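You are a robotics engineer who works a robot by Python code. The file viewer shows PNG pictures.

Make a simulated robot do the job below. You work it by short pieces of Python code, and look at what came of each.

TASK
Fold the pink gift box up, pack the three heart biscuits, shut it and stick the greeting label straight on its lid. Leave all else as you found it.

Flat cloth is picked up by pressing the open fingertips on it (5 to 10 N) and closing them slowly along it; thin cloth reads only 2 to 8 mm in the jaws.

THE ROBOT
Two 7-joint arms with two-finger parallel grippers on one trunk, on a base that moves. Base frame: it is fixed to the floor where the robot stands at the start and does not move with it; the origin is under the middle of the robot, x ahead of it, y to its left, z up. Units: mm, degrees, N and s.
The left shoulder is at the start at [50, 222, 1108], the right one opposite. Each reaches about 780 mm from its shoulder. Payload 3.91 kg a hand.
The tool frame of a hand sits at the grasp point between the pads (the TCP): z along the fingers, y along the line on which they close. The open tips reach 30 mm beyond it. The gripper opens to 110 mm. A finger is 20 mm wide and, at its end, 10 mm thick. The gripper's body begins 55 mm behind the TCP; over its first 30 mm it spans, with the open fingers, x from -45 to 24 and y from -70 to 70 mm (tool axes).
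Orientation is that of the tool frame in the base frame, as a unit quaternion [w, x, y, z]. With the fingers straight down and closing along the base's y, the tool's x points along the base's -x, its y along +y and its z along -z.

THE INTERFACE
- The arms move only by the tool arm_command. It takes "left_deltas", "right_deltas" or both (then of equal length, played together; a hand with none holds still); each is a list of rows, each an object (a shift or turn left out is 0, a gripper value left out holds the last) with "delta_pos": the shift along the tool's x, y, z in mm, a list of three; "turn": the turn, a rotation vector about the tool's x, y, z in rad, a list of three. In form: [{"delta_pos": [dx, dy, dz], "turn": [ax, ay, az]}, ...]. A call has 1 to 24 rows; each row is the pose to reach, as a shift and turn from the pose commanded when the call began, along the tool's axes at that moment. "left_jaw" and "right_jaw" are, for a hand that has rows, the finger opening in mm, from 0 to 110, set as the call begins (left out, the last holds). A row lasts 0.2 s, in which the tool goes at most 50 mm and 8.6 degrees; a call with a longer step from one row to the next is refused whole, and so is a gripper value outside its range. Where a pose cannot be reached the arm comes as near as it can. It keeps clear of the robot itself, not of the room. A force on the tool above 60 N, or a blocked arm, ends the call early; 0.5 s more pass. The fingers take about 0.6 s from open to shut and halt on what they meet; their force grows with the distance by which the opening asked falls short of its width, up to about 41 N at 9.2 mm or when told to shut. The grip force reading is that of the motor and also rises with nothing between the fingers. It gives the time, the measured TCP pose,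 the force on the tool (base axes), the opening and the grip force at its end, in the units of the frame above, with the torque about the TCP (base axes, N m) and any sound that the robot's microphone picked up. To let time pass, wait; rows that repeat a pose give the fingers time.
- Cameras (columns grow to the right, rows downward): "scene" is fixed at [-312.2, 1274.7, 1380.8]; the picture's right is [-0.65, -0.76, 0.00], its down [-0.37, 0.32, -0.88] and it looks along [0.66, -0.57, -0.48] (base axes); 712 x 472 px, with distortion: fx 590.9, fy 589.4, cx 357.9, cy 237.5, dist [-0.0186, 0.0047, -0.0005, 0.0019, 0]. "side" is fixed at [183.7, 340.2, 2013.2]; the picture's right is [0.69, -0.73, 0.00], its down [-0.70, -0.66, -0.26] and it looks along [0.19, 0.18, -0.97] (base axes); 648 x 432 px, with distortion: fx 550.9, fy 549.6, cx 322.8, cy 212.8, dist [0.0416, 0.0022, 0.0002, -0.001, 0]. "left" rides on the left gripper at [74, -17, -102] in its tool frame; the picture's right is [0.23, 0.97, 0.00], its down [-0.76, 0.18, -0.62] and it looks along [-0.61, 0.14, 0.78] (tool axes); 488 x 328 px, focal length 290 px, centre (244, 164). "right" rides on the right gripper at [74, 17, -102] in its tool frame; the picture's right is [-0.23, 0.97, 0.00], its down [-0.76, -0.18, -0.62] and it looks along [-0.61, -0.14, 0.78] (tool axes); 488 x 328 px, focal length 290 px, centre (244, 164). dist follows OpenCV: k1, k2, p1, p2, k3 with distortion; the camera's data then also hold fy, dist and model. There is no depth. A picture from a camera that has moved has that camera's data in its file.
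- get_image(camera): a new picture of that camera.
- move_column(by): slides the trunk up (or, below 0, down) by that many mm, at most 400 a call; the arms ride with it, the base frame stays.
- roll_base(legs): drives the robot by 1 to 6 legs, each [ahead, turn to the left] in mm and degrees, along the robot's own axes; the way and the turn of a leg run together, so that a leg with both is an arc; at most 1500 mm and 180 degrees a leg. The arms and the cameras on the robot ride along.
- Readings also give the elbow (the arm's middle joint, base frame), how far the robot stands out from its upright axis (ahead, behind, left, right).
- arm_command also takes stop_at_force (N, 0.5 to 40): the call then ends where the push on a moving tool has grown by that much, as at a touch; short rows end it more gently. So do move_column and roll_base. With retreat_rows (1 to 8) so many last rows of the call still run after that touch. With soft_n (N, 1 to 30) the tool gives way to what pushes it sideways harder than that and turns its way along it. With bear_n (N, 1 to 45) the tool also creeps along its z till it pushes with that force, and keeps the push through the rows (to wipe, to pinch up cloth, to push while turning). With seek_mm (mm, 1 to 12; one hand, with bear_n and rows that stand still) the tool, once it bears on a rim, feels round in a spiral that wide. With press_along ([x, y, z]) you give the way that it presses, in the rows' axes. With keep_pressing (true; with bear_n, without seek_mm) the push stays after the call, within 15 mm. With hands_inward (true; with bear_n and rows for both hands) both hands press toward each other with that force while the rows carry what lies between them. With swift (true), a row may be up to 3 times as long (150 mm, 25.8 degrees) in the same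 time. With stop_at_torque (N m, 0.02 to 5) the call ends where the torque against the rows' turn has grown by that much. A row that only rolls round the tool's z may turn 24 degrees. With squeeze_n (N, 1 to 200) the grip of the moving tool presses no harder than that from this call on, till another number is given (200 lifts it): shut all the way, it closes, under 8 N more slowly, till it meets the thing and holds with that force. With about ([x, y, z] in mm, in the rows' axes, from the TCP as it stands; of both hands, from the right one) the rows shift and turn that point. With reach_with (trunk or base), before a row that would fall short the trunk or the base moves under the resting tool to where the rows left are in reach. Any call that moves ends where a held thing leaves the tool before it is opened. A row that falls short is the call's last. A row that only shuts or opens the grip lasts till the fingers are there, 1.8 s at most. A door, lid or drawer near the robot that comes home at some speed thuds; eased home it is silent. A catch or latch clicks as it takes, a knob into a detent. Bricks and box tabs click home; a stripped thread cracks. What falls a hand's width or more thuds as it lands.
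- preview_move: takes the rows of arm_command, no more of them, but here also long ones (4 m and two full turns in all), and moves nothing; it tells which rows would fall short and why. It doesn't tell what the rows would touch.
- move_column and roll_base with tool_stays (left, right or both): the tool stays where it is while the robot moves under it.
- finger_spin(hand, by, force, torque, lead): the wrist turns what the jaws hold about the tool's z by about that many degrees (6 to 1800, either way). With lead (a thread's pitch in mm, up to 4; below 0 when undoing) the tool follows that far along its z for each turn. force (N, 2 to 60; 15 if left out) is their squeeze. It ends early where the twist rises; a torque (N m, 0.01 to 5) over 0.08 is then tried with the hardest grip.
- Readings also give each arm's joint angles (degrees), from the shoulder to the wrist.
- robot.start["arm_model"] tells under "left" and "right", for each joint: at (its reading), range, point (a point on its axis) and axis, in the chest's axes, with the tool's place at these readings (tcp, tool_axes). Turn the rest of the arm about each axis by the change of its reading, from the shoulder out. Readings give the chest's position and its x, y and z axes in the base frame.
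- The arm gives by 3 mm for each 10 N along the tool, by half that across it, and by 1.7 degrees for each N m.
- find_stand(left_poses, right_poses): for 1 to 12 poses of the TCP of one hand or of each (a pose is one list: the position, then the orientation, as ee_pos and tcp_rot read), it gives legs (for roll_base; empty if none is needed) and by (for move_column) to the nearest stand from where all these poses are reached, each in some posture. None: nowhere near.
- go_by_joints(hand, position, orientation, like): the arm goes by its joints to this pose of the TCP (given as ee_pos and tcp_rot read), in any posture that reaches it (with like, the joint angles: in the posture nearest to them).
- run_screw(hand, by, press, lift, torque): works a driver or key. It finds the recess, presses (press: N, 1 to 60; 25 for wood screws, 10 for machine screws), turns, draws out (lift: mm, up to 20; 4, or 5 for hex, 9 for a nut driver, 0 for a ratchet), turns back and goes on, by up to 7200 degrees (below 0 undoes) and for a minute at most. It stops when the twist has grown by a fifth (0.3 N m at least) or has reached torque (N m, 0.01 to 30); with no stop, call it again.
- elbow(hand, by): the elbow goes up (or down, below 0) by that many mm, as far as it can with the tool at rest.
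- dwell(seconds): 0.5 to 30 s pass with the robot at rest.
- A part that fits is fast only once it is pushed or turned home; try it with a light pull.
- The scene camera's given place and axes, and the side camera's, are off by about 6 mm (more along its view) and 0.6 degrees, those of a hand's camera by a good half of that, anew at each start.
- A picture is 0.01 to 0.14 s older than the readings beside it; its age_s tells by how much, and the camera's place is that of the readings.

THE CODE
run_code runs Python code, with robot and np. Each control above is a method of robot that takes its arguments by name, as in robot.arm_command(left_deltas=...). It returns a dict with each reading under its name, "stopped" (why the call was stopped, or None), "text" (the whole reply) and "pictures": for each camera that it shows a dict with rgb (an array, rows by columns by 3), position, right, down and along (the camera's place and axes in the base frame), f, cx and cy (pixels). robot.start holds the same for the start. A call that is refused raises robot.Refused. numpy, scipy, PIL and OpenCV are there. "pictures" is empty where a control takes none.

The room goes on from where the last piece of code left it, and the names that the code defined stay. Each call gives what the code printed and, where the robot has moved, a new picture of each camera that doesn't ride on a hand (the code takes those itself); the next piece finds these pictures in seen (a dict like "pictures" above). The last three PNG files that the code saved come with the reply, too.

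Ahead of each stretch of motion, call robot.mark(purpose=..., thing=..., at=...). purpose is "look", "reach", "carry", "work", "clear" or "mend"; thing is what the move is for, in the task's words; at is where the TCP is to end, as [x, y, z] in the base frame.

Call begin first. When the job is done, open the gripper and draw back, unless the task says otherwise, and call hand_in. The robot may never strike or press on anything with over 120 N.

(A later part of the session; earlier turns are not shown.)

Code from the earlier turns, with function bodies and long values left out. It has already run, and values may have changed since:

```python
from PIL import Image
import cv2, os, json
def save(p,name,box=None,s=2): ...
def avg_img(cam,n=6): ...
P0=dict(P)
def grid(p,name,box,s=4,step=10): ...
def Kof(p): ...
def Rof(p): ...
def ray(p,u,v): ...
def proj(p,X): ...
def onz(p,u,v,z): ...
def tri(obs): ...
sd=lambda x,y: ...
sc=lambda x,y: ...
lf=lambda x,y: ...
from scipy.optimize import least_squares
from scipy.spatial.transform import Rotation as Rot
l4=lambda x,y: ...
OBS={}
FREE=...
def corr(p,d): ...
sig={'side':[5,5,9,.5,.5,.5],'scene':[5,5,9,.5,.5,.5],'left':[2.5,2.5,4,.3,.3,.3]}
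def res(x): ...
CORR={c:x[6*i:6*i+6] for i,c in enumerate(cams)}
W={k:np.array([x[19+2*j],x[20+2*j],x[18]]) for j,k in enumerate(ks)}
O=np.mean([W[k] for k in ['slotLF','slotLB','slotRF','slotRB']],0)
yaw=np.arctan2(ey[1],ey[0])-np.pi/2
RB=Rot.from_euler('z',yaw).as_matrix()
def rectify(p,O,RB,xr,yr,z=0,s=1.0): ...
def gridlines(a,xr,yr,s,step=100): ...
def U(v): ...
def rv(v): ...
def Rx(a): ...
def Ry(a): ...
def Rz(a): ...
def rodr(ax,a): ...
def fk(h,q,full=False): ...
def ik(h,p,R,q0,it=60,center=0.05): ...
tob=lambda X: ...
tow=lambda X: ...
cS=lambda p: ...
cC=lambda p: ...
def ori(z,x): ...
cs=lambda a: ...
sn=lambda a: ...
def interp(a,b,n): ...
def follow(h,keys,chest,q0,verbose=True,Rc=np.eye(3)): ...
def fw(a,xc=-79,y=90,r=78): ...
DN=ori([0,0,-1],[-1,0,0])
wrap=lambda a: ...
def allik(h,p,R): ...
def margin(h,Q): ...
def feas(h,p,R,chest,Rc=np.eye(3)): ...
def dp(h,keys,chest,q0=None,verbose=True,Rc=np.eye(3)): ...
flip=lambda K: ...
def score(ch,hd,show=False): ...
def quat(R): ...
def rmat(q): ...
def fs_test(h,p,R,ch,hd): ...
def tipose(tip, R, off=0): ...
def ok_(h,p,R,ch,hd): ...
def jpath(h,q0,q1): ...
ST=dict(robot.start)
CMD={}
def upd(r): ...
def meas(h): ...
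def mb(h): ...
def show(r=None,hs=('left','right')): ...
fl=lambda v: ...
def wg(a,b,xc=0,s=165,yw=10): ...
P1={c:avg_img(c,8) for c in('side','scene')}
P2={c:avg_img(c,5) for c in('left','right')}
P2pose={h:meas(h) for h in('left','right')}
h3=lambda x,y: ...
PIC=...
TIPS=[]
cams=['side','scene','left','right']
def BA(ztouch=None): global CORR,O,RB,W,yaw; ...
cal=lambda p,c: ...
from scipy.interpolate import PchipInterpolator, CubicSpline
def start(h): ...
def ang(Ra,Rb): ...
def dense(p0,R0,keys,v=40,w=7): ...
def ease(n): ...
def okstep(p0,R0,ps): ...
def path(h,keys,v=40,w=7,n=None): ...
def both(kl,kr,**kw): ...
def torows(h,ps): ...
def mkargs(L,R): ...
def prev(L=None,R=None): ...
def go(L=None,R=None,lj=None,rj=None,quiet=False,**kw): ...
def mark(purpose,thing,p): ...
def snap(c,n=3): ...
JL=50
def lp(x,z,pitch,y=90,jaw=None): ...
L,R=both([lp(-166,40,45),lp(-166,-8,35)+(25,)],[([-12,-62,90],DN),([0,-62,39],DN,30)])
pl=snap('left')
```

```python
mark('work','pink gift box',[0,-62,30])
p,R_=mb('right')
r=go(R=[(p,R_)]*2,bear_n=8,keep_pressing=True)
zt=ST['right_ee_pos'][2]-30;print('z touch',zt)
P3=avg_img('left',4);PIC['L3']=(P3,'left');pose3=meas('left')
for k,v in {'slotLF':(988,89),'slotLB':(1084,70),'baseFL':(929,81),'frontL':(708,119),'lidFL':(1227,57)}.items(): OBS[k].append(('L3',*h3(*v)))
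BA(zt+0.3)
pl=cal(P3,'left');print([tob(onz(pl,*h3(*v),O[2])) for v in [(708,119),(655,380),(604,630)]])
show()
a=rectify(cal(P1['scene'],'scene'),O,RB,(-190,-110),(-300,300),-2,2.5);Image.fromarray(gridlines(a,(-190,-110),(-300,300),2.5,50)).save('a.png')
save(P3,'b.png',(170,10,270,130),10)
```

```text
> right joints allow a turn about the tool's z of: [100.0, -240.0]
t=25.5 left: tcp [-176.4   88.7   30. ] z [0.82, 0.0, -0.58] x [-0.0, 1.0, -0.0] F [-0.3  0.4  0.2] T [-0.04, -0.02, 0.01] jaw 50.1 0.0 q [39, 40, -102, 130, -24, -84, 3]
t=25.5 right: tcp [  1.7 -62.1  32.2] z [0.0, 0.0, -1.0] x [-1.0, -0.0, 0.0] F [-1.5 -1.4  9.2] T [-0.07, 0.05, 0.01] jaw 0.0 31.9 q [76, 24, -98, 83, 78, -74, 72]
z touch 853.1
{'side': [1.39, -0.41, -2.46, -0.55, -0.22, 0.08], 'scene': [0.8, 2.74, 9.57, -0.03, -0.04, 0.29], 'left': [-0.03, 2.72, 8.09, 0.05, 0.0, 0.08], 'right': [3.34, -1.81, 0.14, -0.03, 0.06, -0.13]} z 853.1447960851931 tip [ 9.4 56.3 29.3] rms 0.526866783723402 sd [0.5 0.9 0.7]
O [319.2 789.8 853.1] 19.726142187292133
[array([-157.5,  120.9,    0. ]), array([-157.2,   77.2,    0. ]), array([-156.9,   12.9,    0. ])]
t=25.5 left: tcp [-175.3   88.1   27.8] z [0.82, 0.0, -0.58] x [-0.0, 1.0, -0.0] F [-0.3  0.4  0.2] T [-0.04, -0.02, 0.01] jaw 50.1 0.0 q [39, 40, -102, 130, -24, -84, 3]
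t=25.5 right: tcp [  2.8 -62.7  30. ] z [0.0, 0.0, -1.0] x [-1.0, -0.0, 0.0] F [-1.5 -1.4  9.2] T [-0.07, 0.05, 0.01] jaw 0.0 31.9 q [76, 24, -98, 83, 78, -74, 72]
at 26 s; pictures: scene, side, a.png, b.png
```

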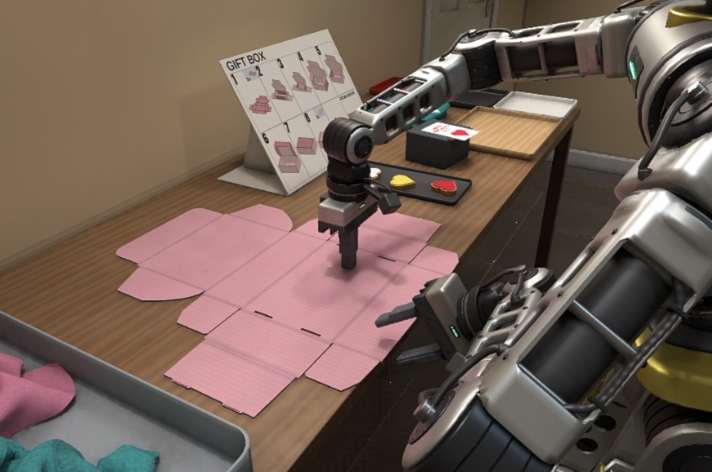

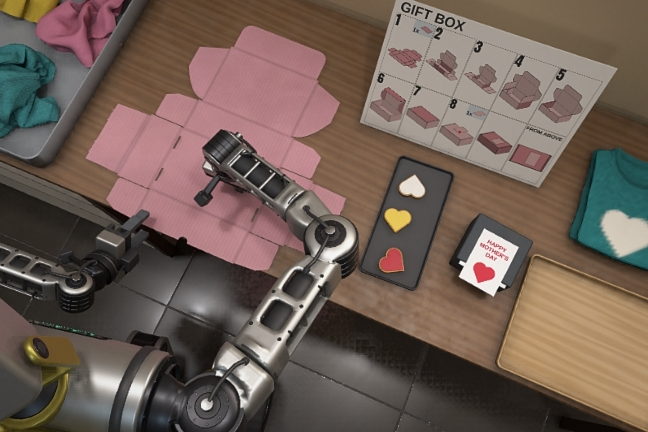

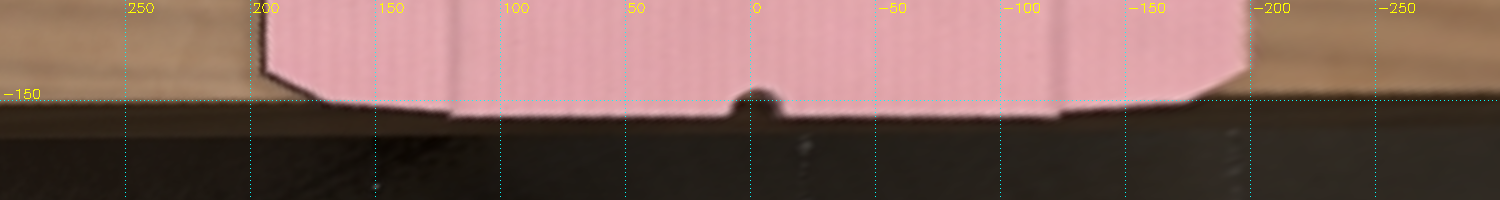

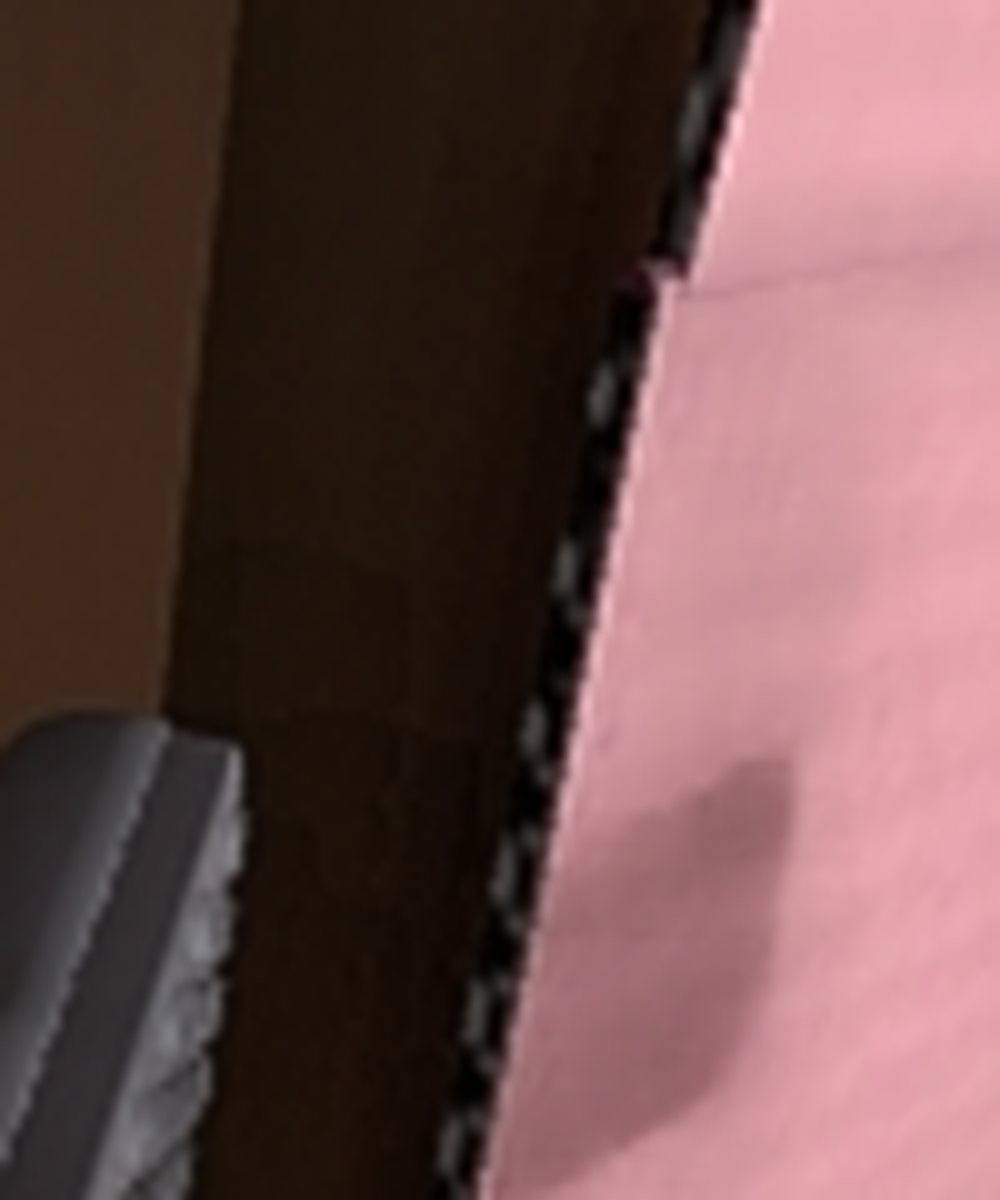

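```python
CMD.pop('left',None)
L=[lp(x,z,35) for x,z in [(-159,-10),(-153.5,-9.5),(-152,-8),(-152,-4),(-152,1),(-151,7),(-146,14),(-137,23),(-128,30),(-124,33)]]
mark('work','pink gift box front wall',L[-1][0])
r=go(L)
save(snap('left'),'a.png',None,2)
```

```text
> left joints allow a turn about the tool's z of: [220.0, -210.0]
t=28.1 left: tcp [-135.9   91.5   70. ] z [0.81, 0.0, -0.58] x [-0.0, 1.0, 0.01] F [-3.   1.6 -3.6] T [0.06, 0.1, -0.01] jaw 50.5 2.6 q [45, 40, -96, 132, -13, -84, -3]
t=28.1 right: tcp [  4.6 -61.9  32. ] z [0.01, 0.0, -1.0] x [-1.0, 0.0, -0.01] F [ 5.  -0.2  9.1] T [0.02, -0.06, 0.01] jaw 0.0 31.8 q [76, 24, -98, 83, 78, -74, 72]
at 28 s; pictures: scene, side, a.png
```

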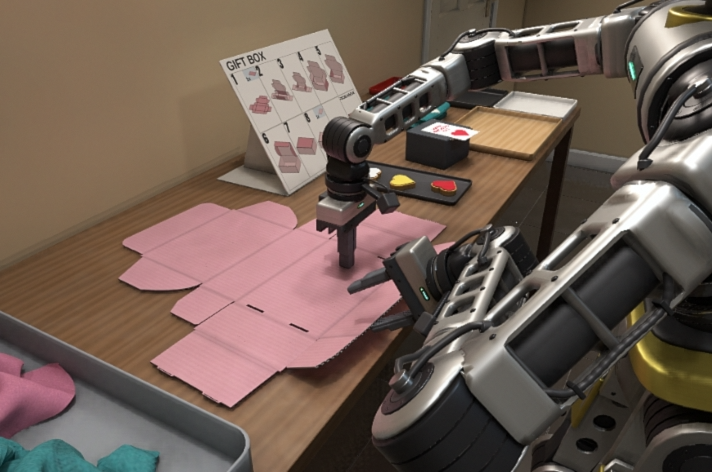

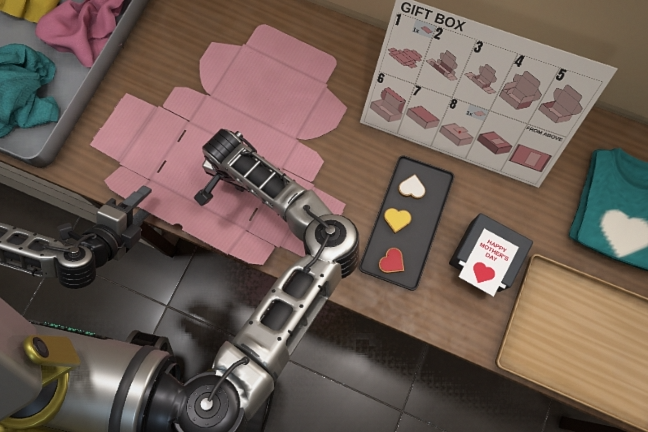

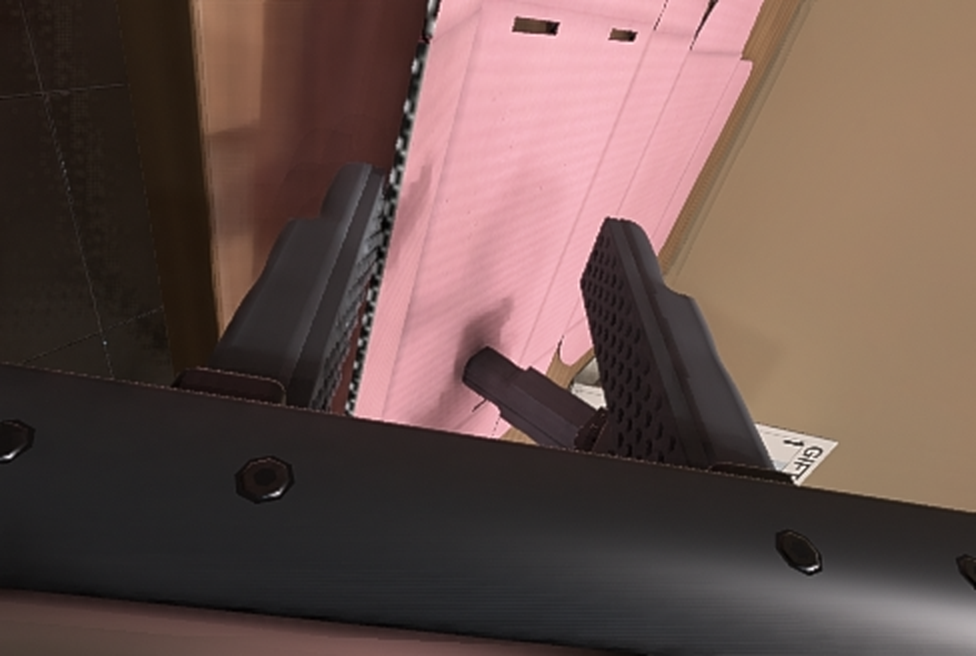

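```python
# panel: parent, hinge point, hinge axis (positive = fold up), outline
def mir(pl): return [(x,-y) for x,y in pl]
earF=[(-82,120),(-82,191),(-86,195),(-139,195),(-151,172),(-155,120)];earB=[(-x,y) for x,y in earF]
wing=[(159.5,112),(161,124),(168,139),(182,155),(200,168),(225,181.5),(280.5,181.5),(305,112)]
PAN={'base':(None,None,None,[(-79,122),(79,122),(79,-122),(-79,-122)]),
'f':('base',(-79,0),(0,1),[(-79,121),(-157,121),(-157,-121),(-79,-121)]),
'b':('base',(79,0),(0,-1),[(79,121),(157.5,121),(157.5,-121),(79,-121)]),
'lid':('b',(157.5,0),(0,-1),[(157.5,112),(312,112),(312,-112),(157.5,-112)]),
'flap':('lid',(312,0),(0,-1),[(312,108),(366,108),(378,103),(384,90),(384,-90),(378,-103),(366,-108),(312,-108)]),
'eFL':('f',(0,120),(1,0),earF),'eFR':('f',(0,-120),(-1,0),mir(earF)),'eBL':('b',(0,120),(1,0),earB),'eBR':('b',(0,-120),(-1,0),mir(earB)),
'wL':('lid',(0,112),(1,0),wing),'wR':('lid',(0,-112),(-1,0),mir(wing))}
for s_,g in(('L',1),('R',-1)):
    PAN['o'+s_]=('base',(0,122*g),(g,0),[(-80.3,122*g),(80.3,122*g),(80.3,202*g),(-80.3,202*g)])
    PAN['s'+s_]=('o'+s_,(0,202*g),(g,0),[(-76.5,202*g),(76.5,202*g),(76.5,208*g),(-76.5,208*g)])
    PAN['i'+s_]=('s'+s_,(0,208*g),(g,0),[(-76.5,208*g),(76.5,208*g),(73,284.5*g),(-73,284.5*g)])
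S={k:0. for k in list(PAN)[1:]+['x','y','z','yaw','pitch','roll']}
def frames(S):
    F={'base':(Rz(S['yaw'])@Ry(S['pitch'])@Rx(S['roll']),np.array([S['x'],S['y'],S['z']],float))}
    for k,(par,hp,ax,_) in PAN.items():
        if par is None: continue
        R,t=F[par];h=np.array([hp[0],hp[1],-1.]);D=rodr(np.array([ax[0],ax[1],0.]),np.radians(S[k]))
        F[k]=(R@D,t+R@(h-D@h))
    return F
def mp(S,k,x,y,z=0,F=None):
    R,t=(F or frames(S))[k];return t+R@np.array([x,y,z],float)
SLOTS=[[(a*26,b*115),(a*57.5,b*115),(a*57.5,b*119),(a*26,b*119)] for a in(1,-1) for b in(1,-1)]
def overlay(p,S,name,box=None,s=3):
    box=box or (0,0,p['rgb'].shape[1],p['rgb'].shape[0])
    im=Image.fromarray(p['rgb']).crop(box);a=np.array(im.resize((im.width*s,im.height*s),Image.LANCZOS));F=frames(S)
    for k,pl in [(k,v[3]) for k,v in PAN.items()]+[('base',q) for q in SLOTS]:
        X=np.array([tow(mp(S,k,x,y,0,F)) for x,y in pl])
        for i in range(len(X)):
            seg=X[i]+(X[(i+1)%len(X)]-X[i])*np.linspace(0,1,12)[:,None];seg=seg[((seg-p['position'])@Rof(p)[2])>25]
            if len(seg)<2: continue
            uv=(proj(p,seg)-box[:2]+0.5)*s
            if np.abs(uv).max()<2e4: cv2.polylines(a,[np.round(uv*16).astype(np.int32)],False,(0,255,255),1,cv2.LINE_AA,4)
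    if name: Image.fromarray(a).save(name)
    return a
def fit(S,free,obs,verbose=True):
    def res(x):
        S2=dict(S);S2.update(zip(free,x));F=frames(S2)
        return np.concatenate([proj(p,tow(mp(S2,k,*xy,F=F)))[0]-uv for p,k,xy,uv in obs]+[(x-[S[k] for k in free])*0.003])
    s=least_squares(res,[S[k] for k in free],loss='soft_l1');S2=dict(S);S2.update(zip(free,fl(s.x)))
    if verbose: print({k:round(S2[k],1) for k in free},'res',np.linalg.norm(s.fun[:2*len(obs)].reshape(-1,2),axis=1))
    return S2
Q={c:snap(c) for c in('side','scene','left','right')}
save(Q['side'],'a.png',(70,10,370,290),5);save(Q['scene'],'b.png',(100,190,480,430),4);save(Q['right'],'c.png',None,3)
r=upd(robot.dwell(seconds=1));show(r)
```

```text
t=29.1 left: tcp [-136.1   91.2   69.9] z [0.82, 0.01, -0.58] x [-0.0, 1.0, 0.01] F [-2.9  0.9 -3. ] T [0.09, 0.11, -0.02] jaw 50.5 1.8 q [45, 40, -96, 132, -13, -84, -3]
t=29.1 right: tcp [  4.4 -62.1  31.9] z [0.01, 0.0, -1.0] x [-1.0, -0.0, -0.01] F [5.2 1.  8. ] T [0.06, -0.06, 0.03] jaw 0.0 31.9 q [76, 24, -98, 83, 78, -74, 72]
at 29 s; pictures: scene, side, a.png, b.png, c.png
```

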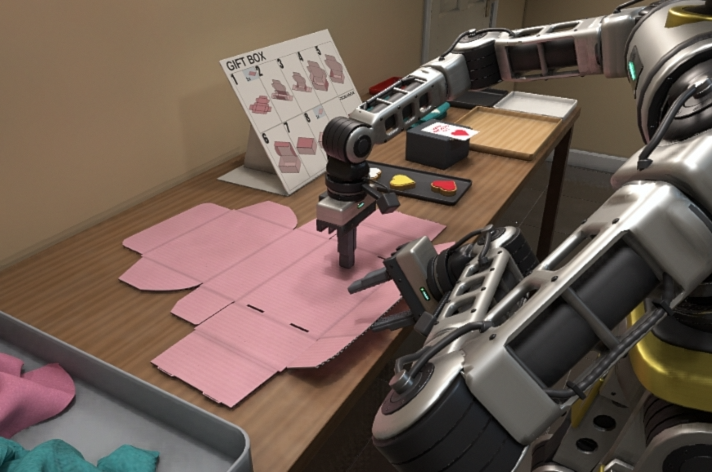

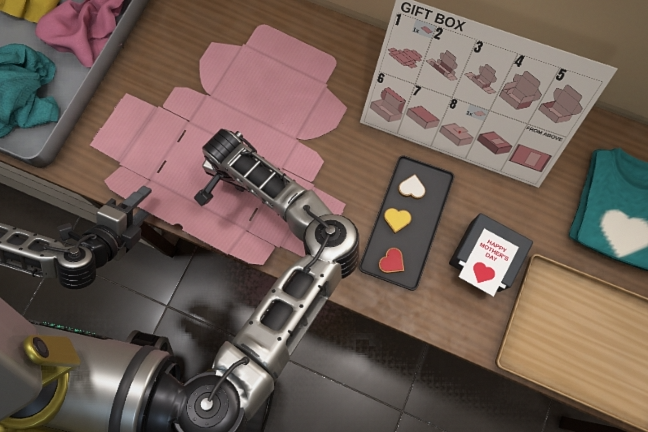

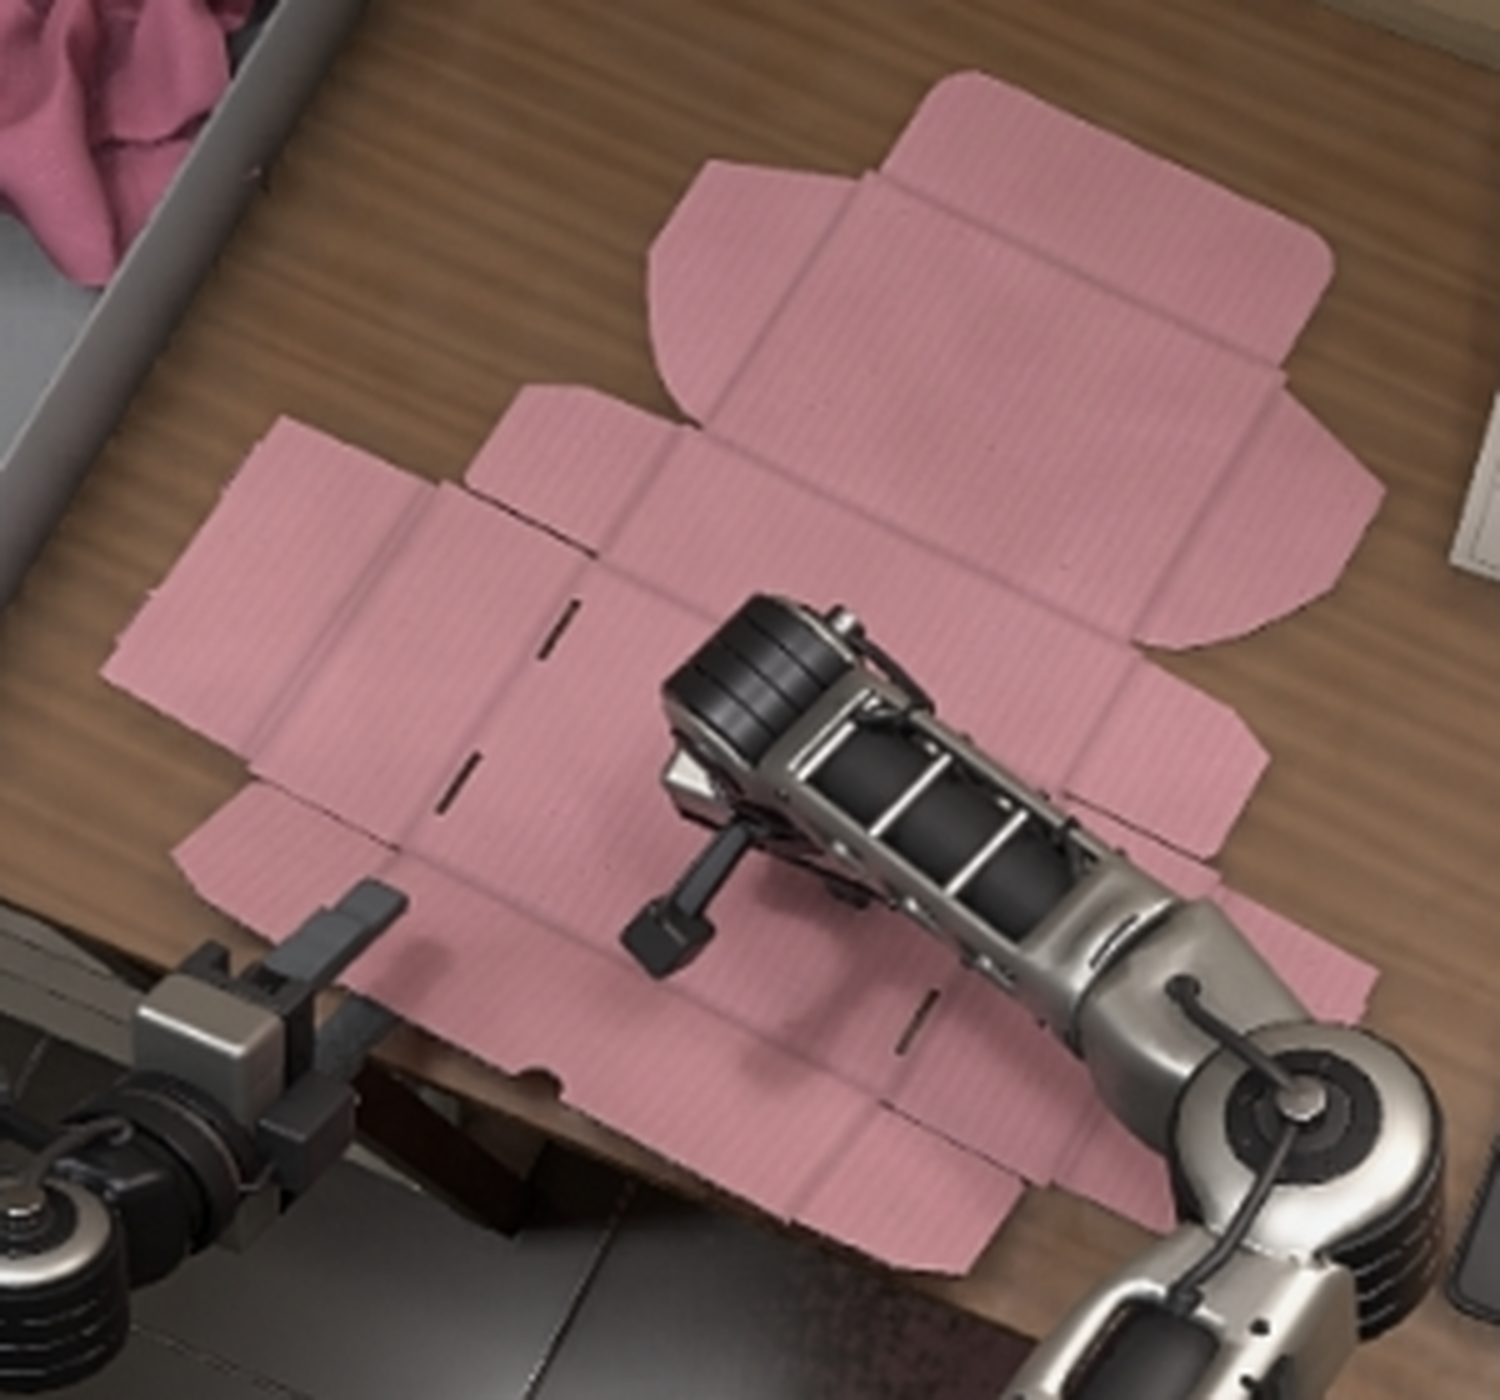

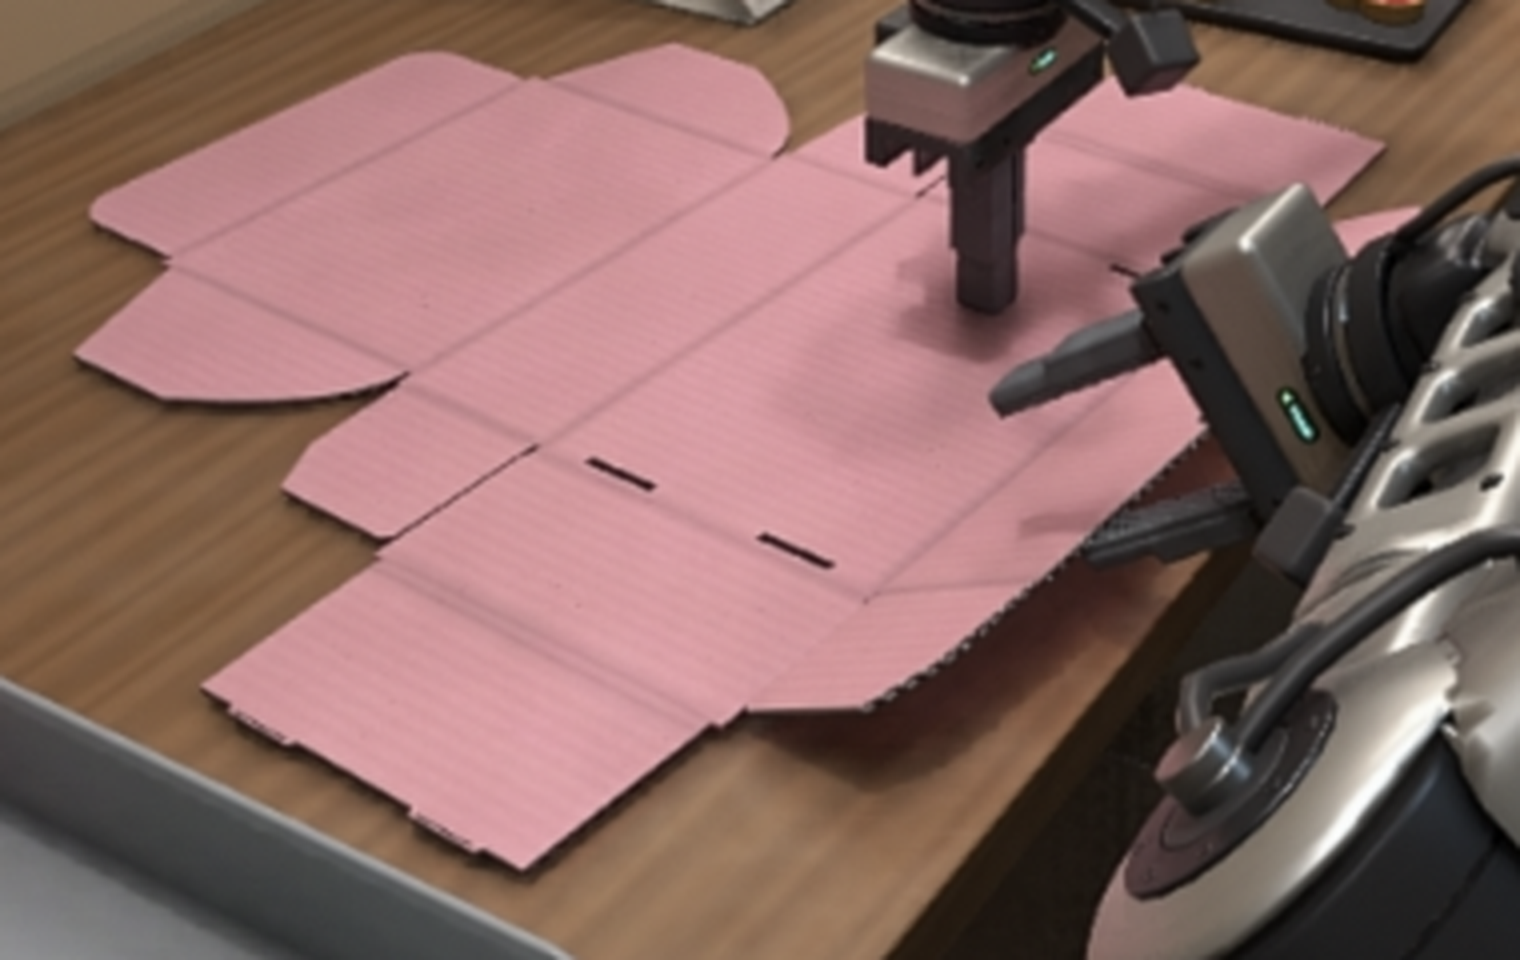

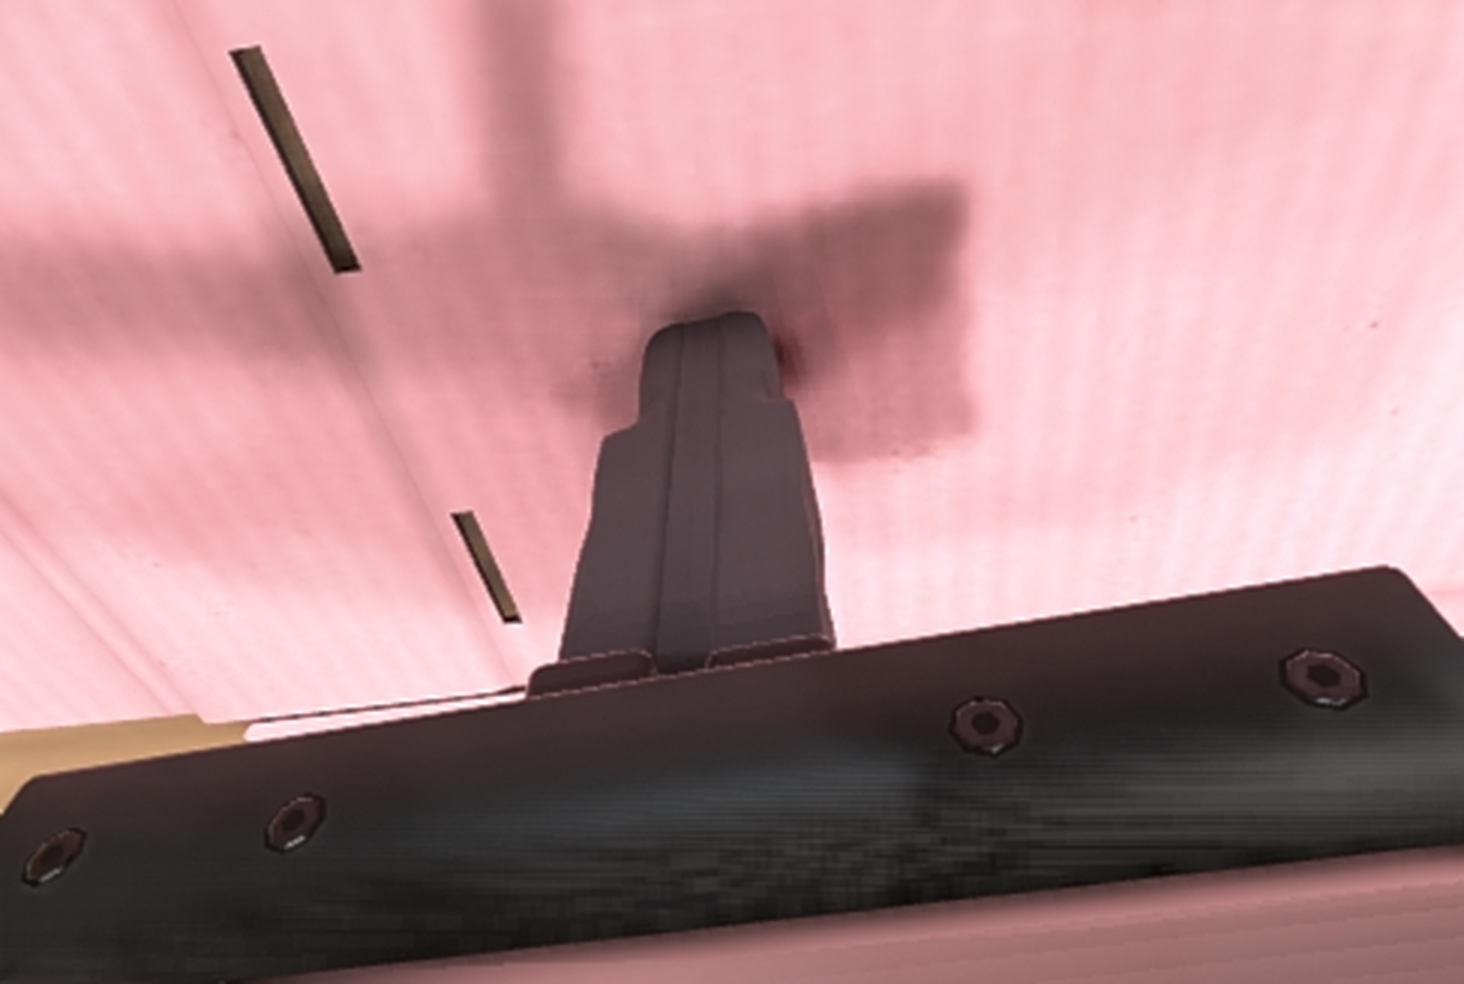

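```python
A_,B_=Q['side'],Q['scene']
obs=[(A_,'base',(-41.8,117),sd(459,783)),(A_,'base',(41.8,117),sd(560,630)),(A_,'base',(-41.8,-117),sd(918,1022)),(A_,'wR',(280.5,-181.5),sd(1386,491)),(A_,'wL',(280.5,181.5),sd(709,160)),
(A_,'iL',(-73,284.5),sd(100,674)),(A_,'iL',(73,284.5),sd(281,414)),(A_,'iR',(73,-284.5),sd(1380,972)),(A_,'f',(-157,-121),sd(791,1221)),(A_,'eFL',(-139,195),sd(171,854)),(A_,'f',(-157,10.3),sd(508,1075)),
(B_,'base',(-41.8,117),sc(796,551)),(B_,'base',(41.8,117),sc(621,474)),(B_,'iL',(-73,284.5),sc(524,867)),(B_,'iL',(73,284.5),sc(201,686)),(B_,'wL',(280.5,181.5),sc(74,355)),(B_,'wR',(280.5,-181.5),sc(676,43)),(B_,'eFL',(-139,195),sc(862,706)),(B_,'iR',(-73,-284.5),sc(1385,146)),
(Q['right'],'base',(-41.8,-117),h3(296,159)),(Q['right'],'base',(41.8,-117),h3(487,567)),(Q['left'],'base',(-41.8,117),lf(536,26)),(Q['left'],'base',(41.8,117),lf(622,35))]
S=fit(S,['x','y','z','yaw','pitch','roll','f','oL','oR','b'],obs)
overlay(Q['scene'],S,'a.png',(100,190,480,430),4);overlay(Q['left'],S,'b.png',None,3)
p,R_=mb('left');tip=p+R_@[0,-25,30];Rf,tf=frames(S)['f'];print('tip in wall coords',Rf.T@(tip-tf),'crease',mp(S,'base',-79,90),'edge',mp(S,'f',-157,90))
```

```text
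{'x': 8.5, 'y': 0.1, 'z': 2.0, 'yaw': -4.3, 'pitch': 0.3, 'roll': 0.4, 'f': 27.5, 'oL': 0.2, 'oR': 0.3, 'b': 0.4} res [0.1 0.3 0.3 0.6 0.5 0.2 0.3 0.5 0.8 0.4 1.7 0.6 0.6 0.2 0.7 0.5 0.1 0.3 0.7 1.2 0.5 0.5 0.6]
tip in wall coords [-147.9   81.2   -3.5] crease [-63.5  95.8   3.1] edge [-131.8  100.7   39.4]
at 29 s; pictures: a.png, b.png
```

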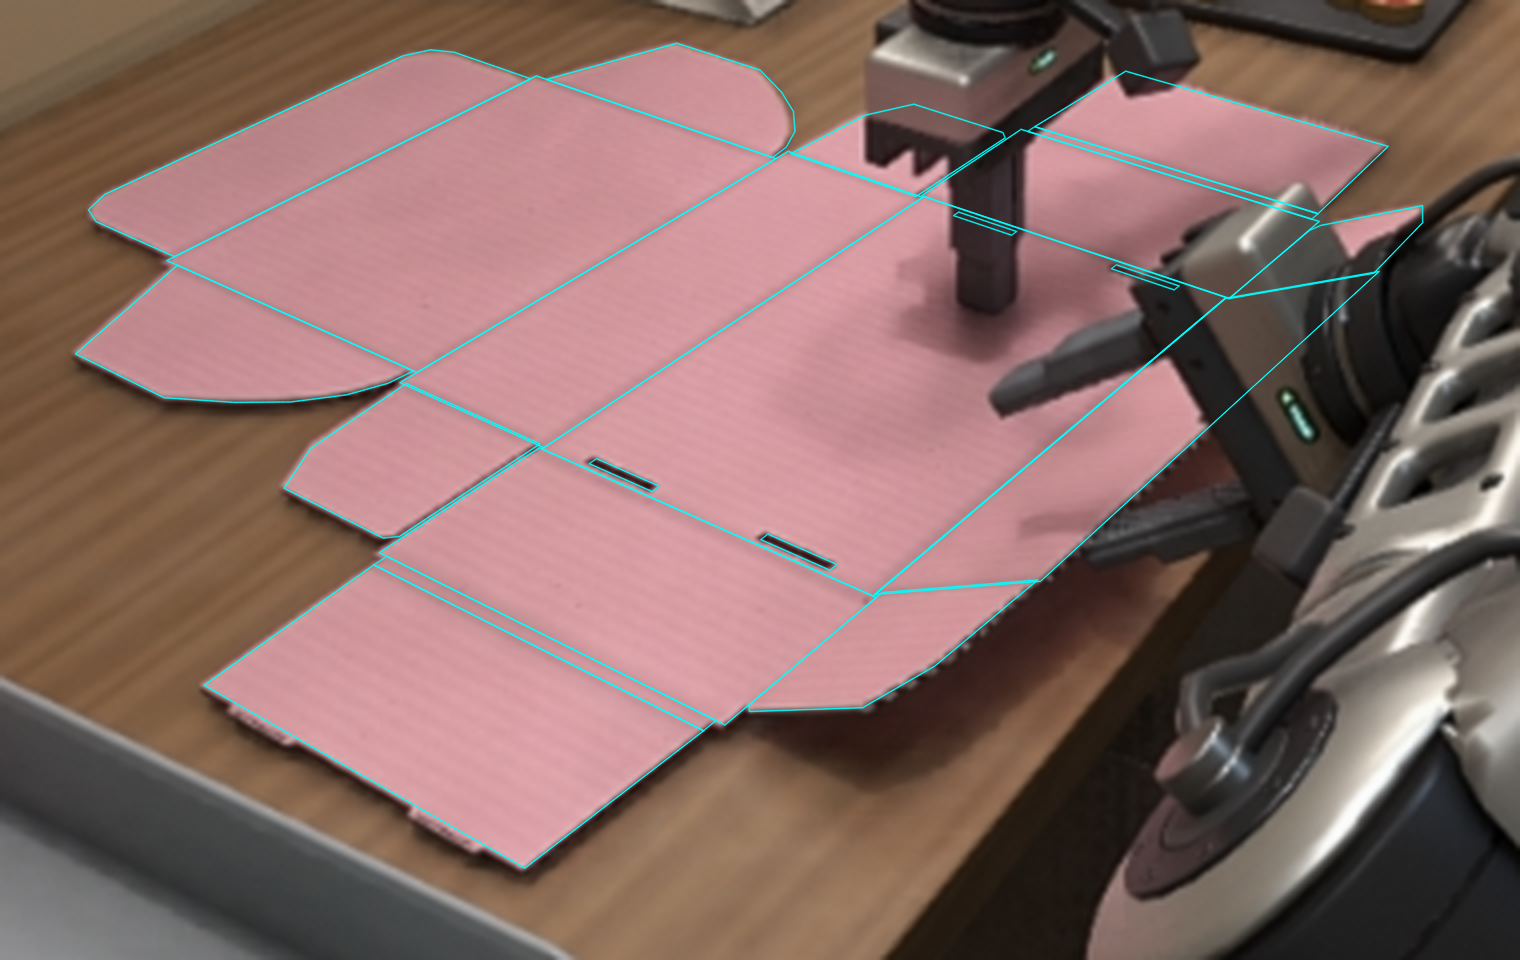

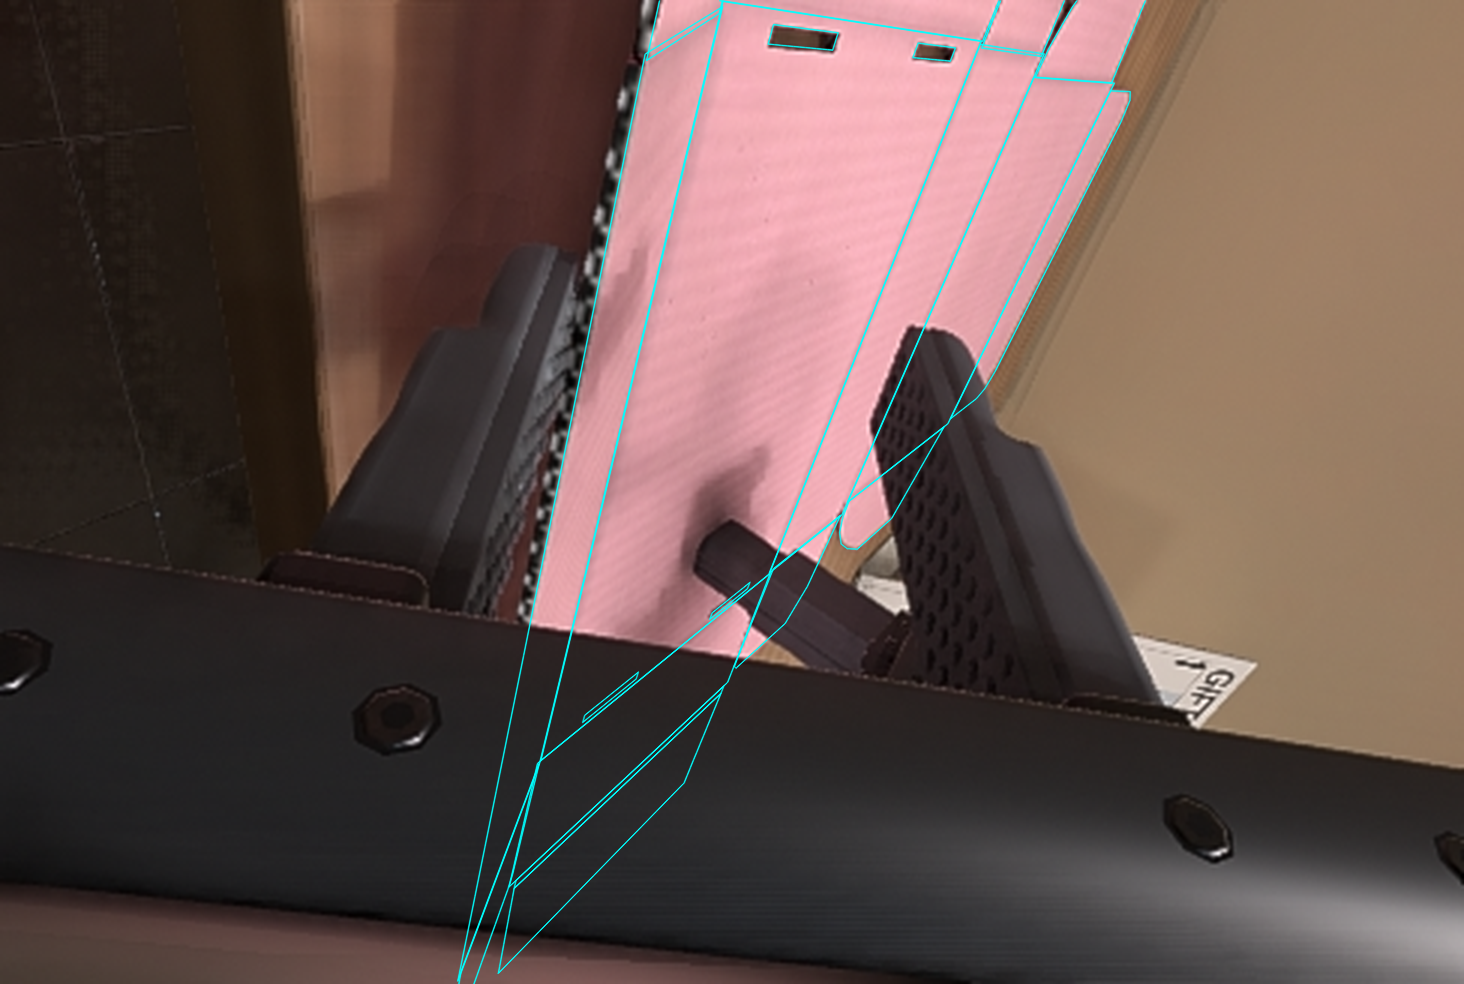

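```python
p,R_=mb('right')
r=go(R=[(p,R_)]*3,bear_n=25,keep_pressing=True)
S.update(z=0,pitch=0,roll=0,oL=0,oR=0,b=0)
def wallpose(S,phi,r,pitch,yy=81,jaw=50,off=-2.3):
    S2=dict(S,f=phi);tip=mp(S2,'f',-79-r,yy,off);R=Rz(S['yaw'])@fw(pitch)[1];return tipose(tip,R,-jaw/2),R
L=[wallpose(S,ph,r_,pt) for ph,r_,pt in [(34,68,37),(41,67,41),(48,66,47),(56,65,54),(64,64,61),(72,63,69),(80,62,77),(88,61,84),(96,60,88),(104,60,90),(111,60,90),(117,60,90),(120,60,90)]]
print(okstep(*start('left'),L));prev(L)
mark('work','pink gift box front wall',L[-1][0])
r=go(L)
Q={c:snap(c) for c in('side','scene','left','right')}
S['f']=120
overlay(Q['left'],S,'a.png',None,3);overlay(Q['side'],S,'b.png',(70,10,370,290),4)
```

```text
> right joints allow a turn about the tool's z of: [100.0, -240.0]
t=29.9 left: tcp [-136.3   91.2   70.4] z [0.82, 0.0, -0.58] x [-0.0, 1.0, 0.0] F [-1.2  1.2 -3.6] T [0.08, 0.09, -0.05] jaw 50.4 2.1 q [45, 40, -96, 132, -13, -84, -2]
t=29.9 right: tcp [  5.2 -61.5  29.2] z [0.01, 0.0, -1.0] x [-1.0, -0.0, -0.01] F [ 1.4 -3.2 26.4] T [-0.13, 0.1, 0.01] jaw 0.0 32.2 q [75, 24, -98, 82, 78, -74, 72]
True
PREVIEW 13 0 every row is in reach
  > left joints allow a turn about the tool's z of: [130.0, -240.0]
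t=32.8 left: tcp [-12.8  81.1  84.6] z [0.0, 0.0, -1.0] x [0.08, 1.0, 0.0] F [-3.1  0.7  3.3] T [0.01, 0.15, 0.01] jaw 50.5 1.0 q [70, 17, -79, 79, 70, -91, -45]
t=32.8 right: tcp [  5.5 -61.1  29.2] z [0.01, 0.0, -1.0] x [-1.0, -0.0, -0.01] F [ 2.3 -2.6 24. ] T [-0.07, 0.05, -0.02] jaw 0.0 31.7 q [75, 24, -98, 82, 78, -74, 72]
at 33 s; pictures: scene, side, a.png, b.png
```

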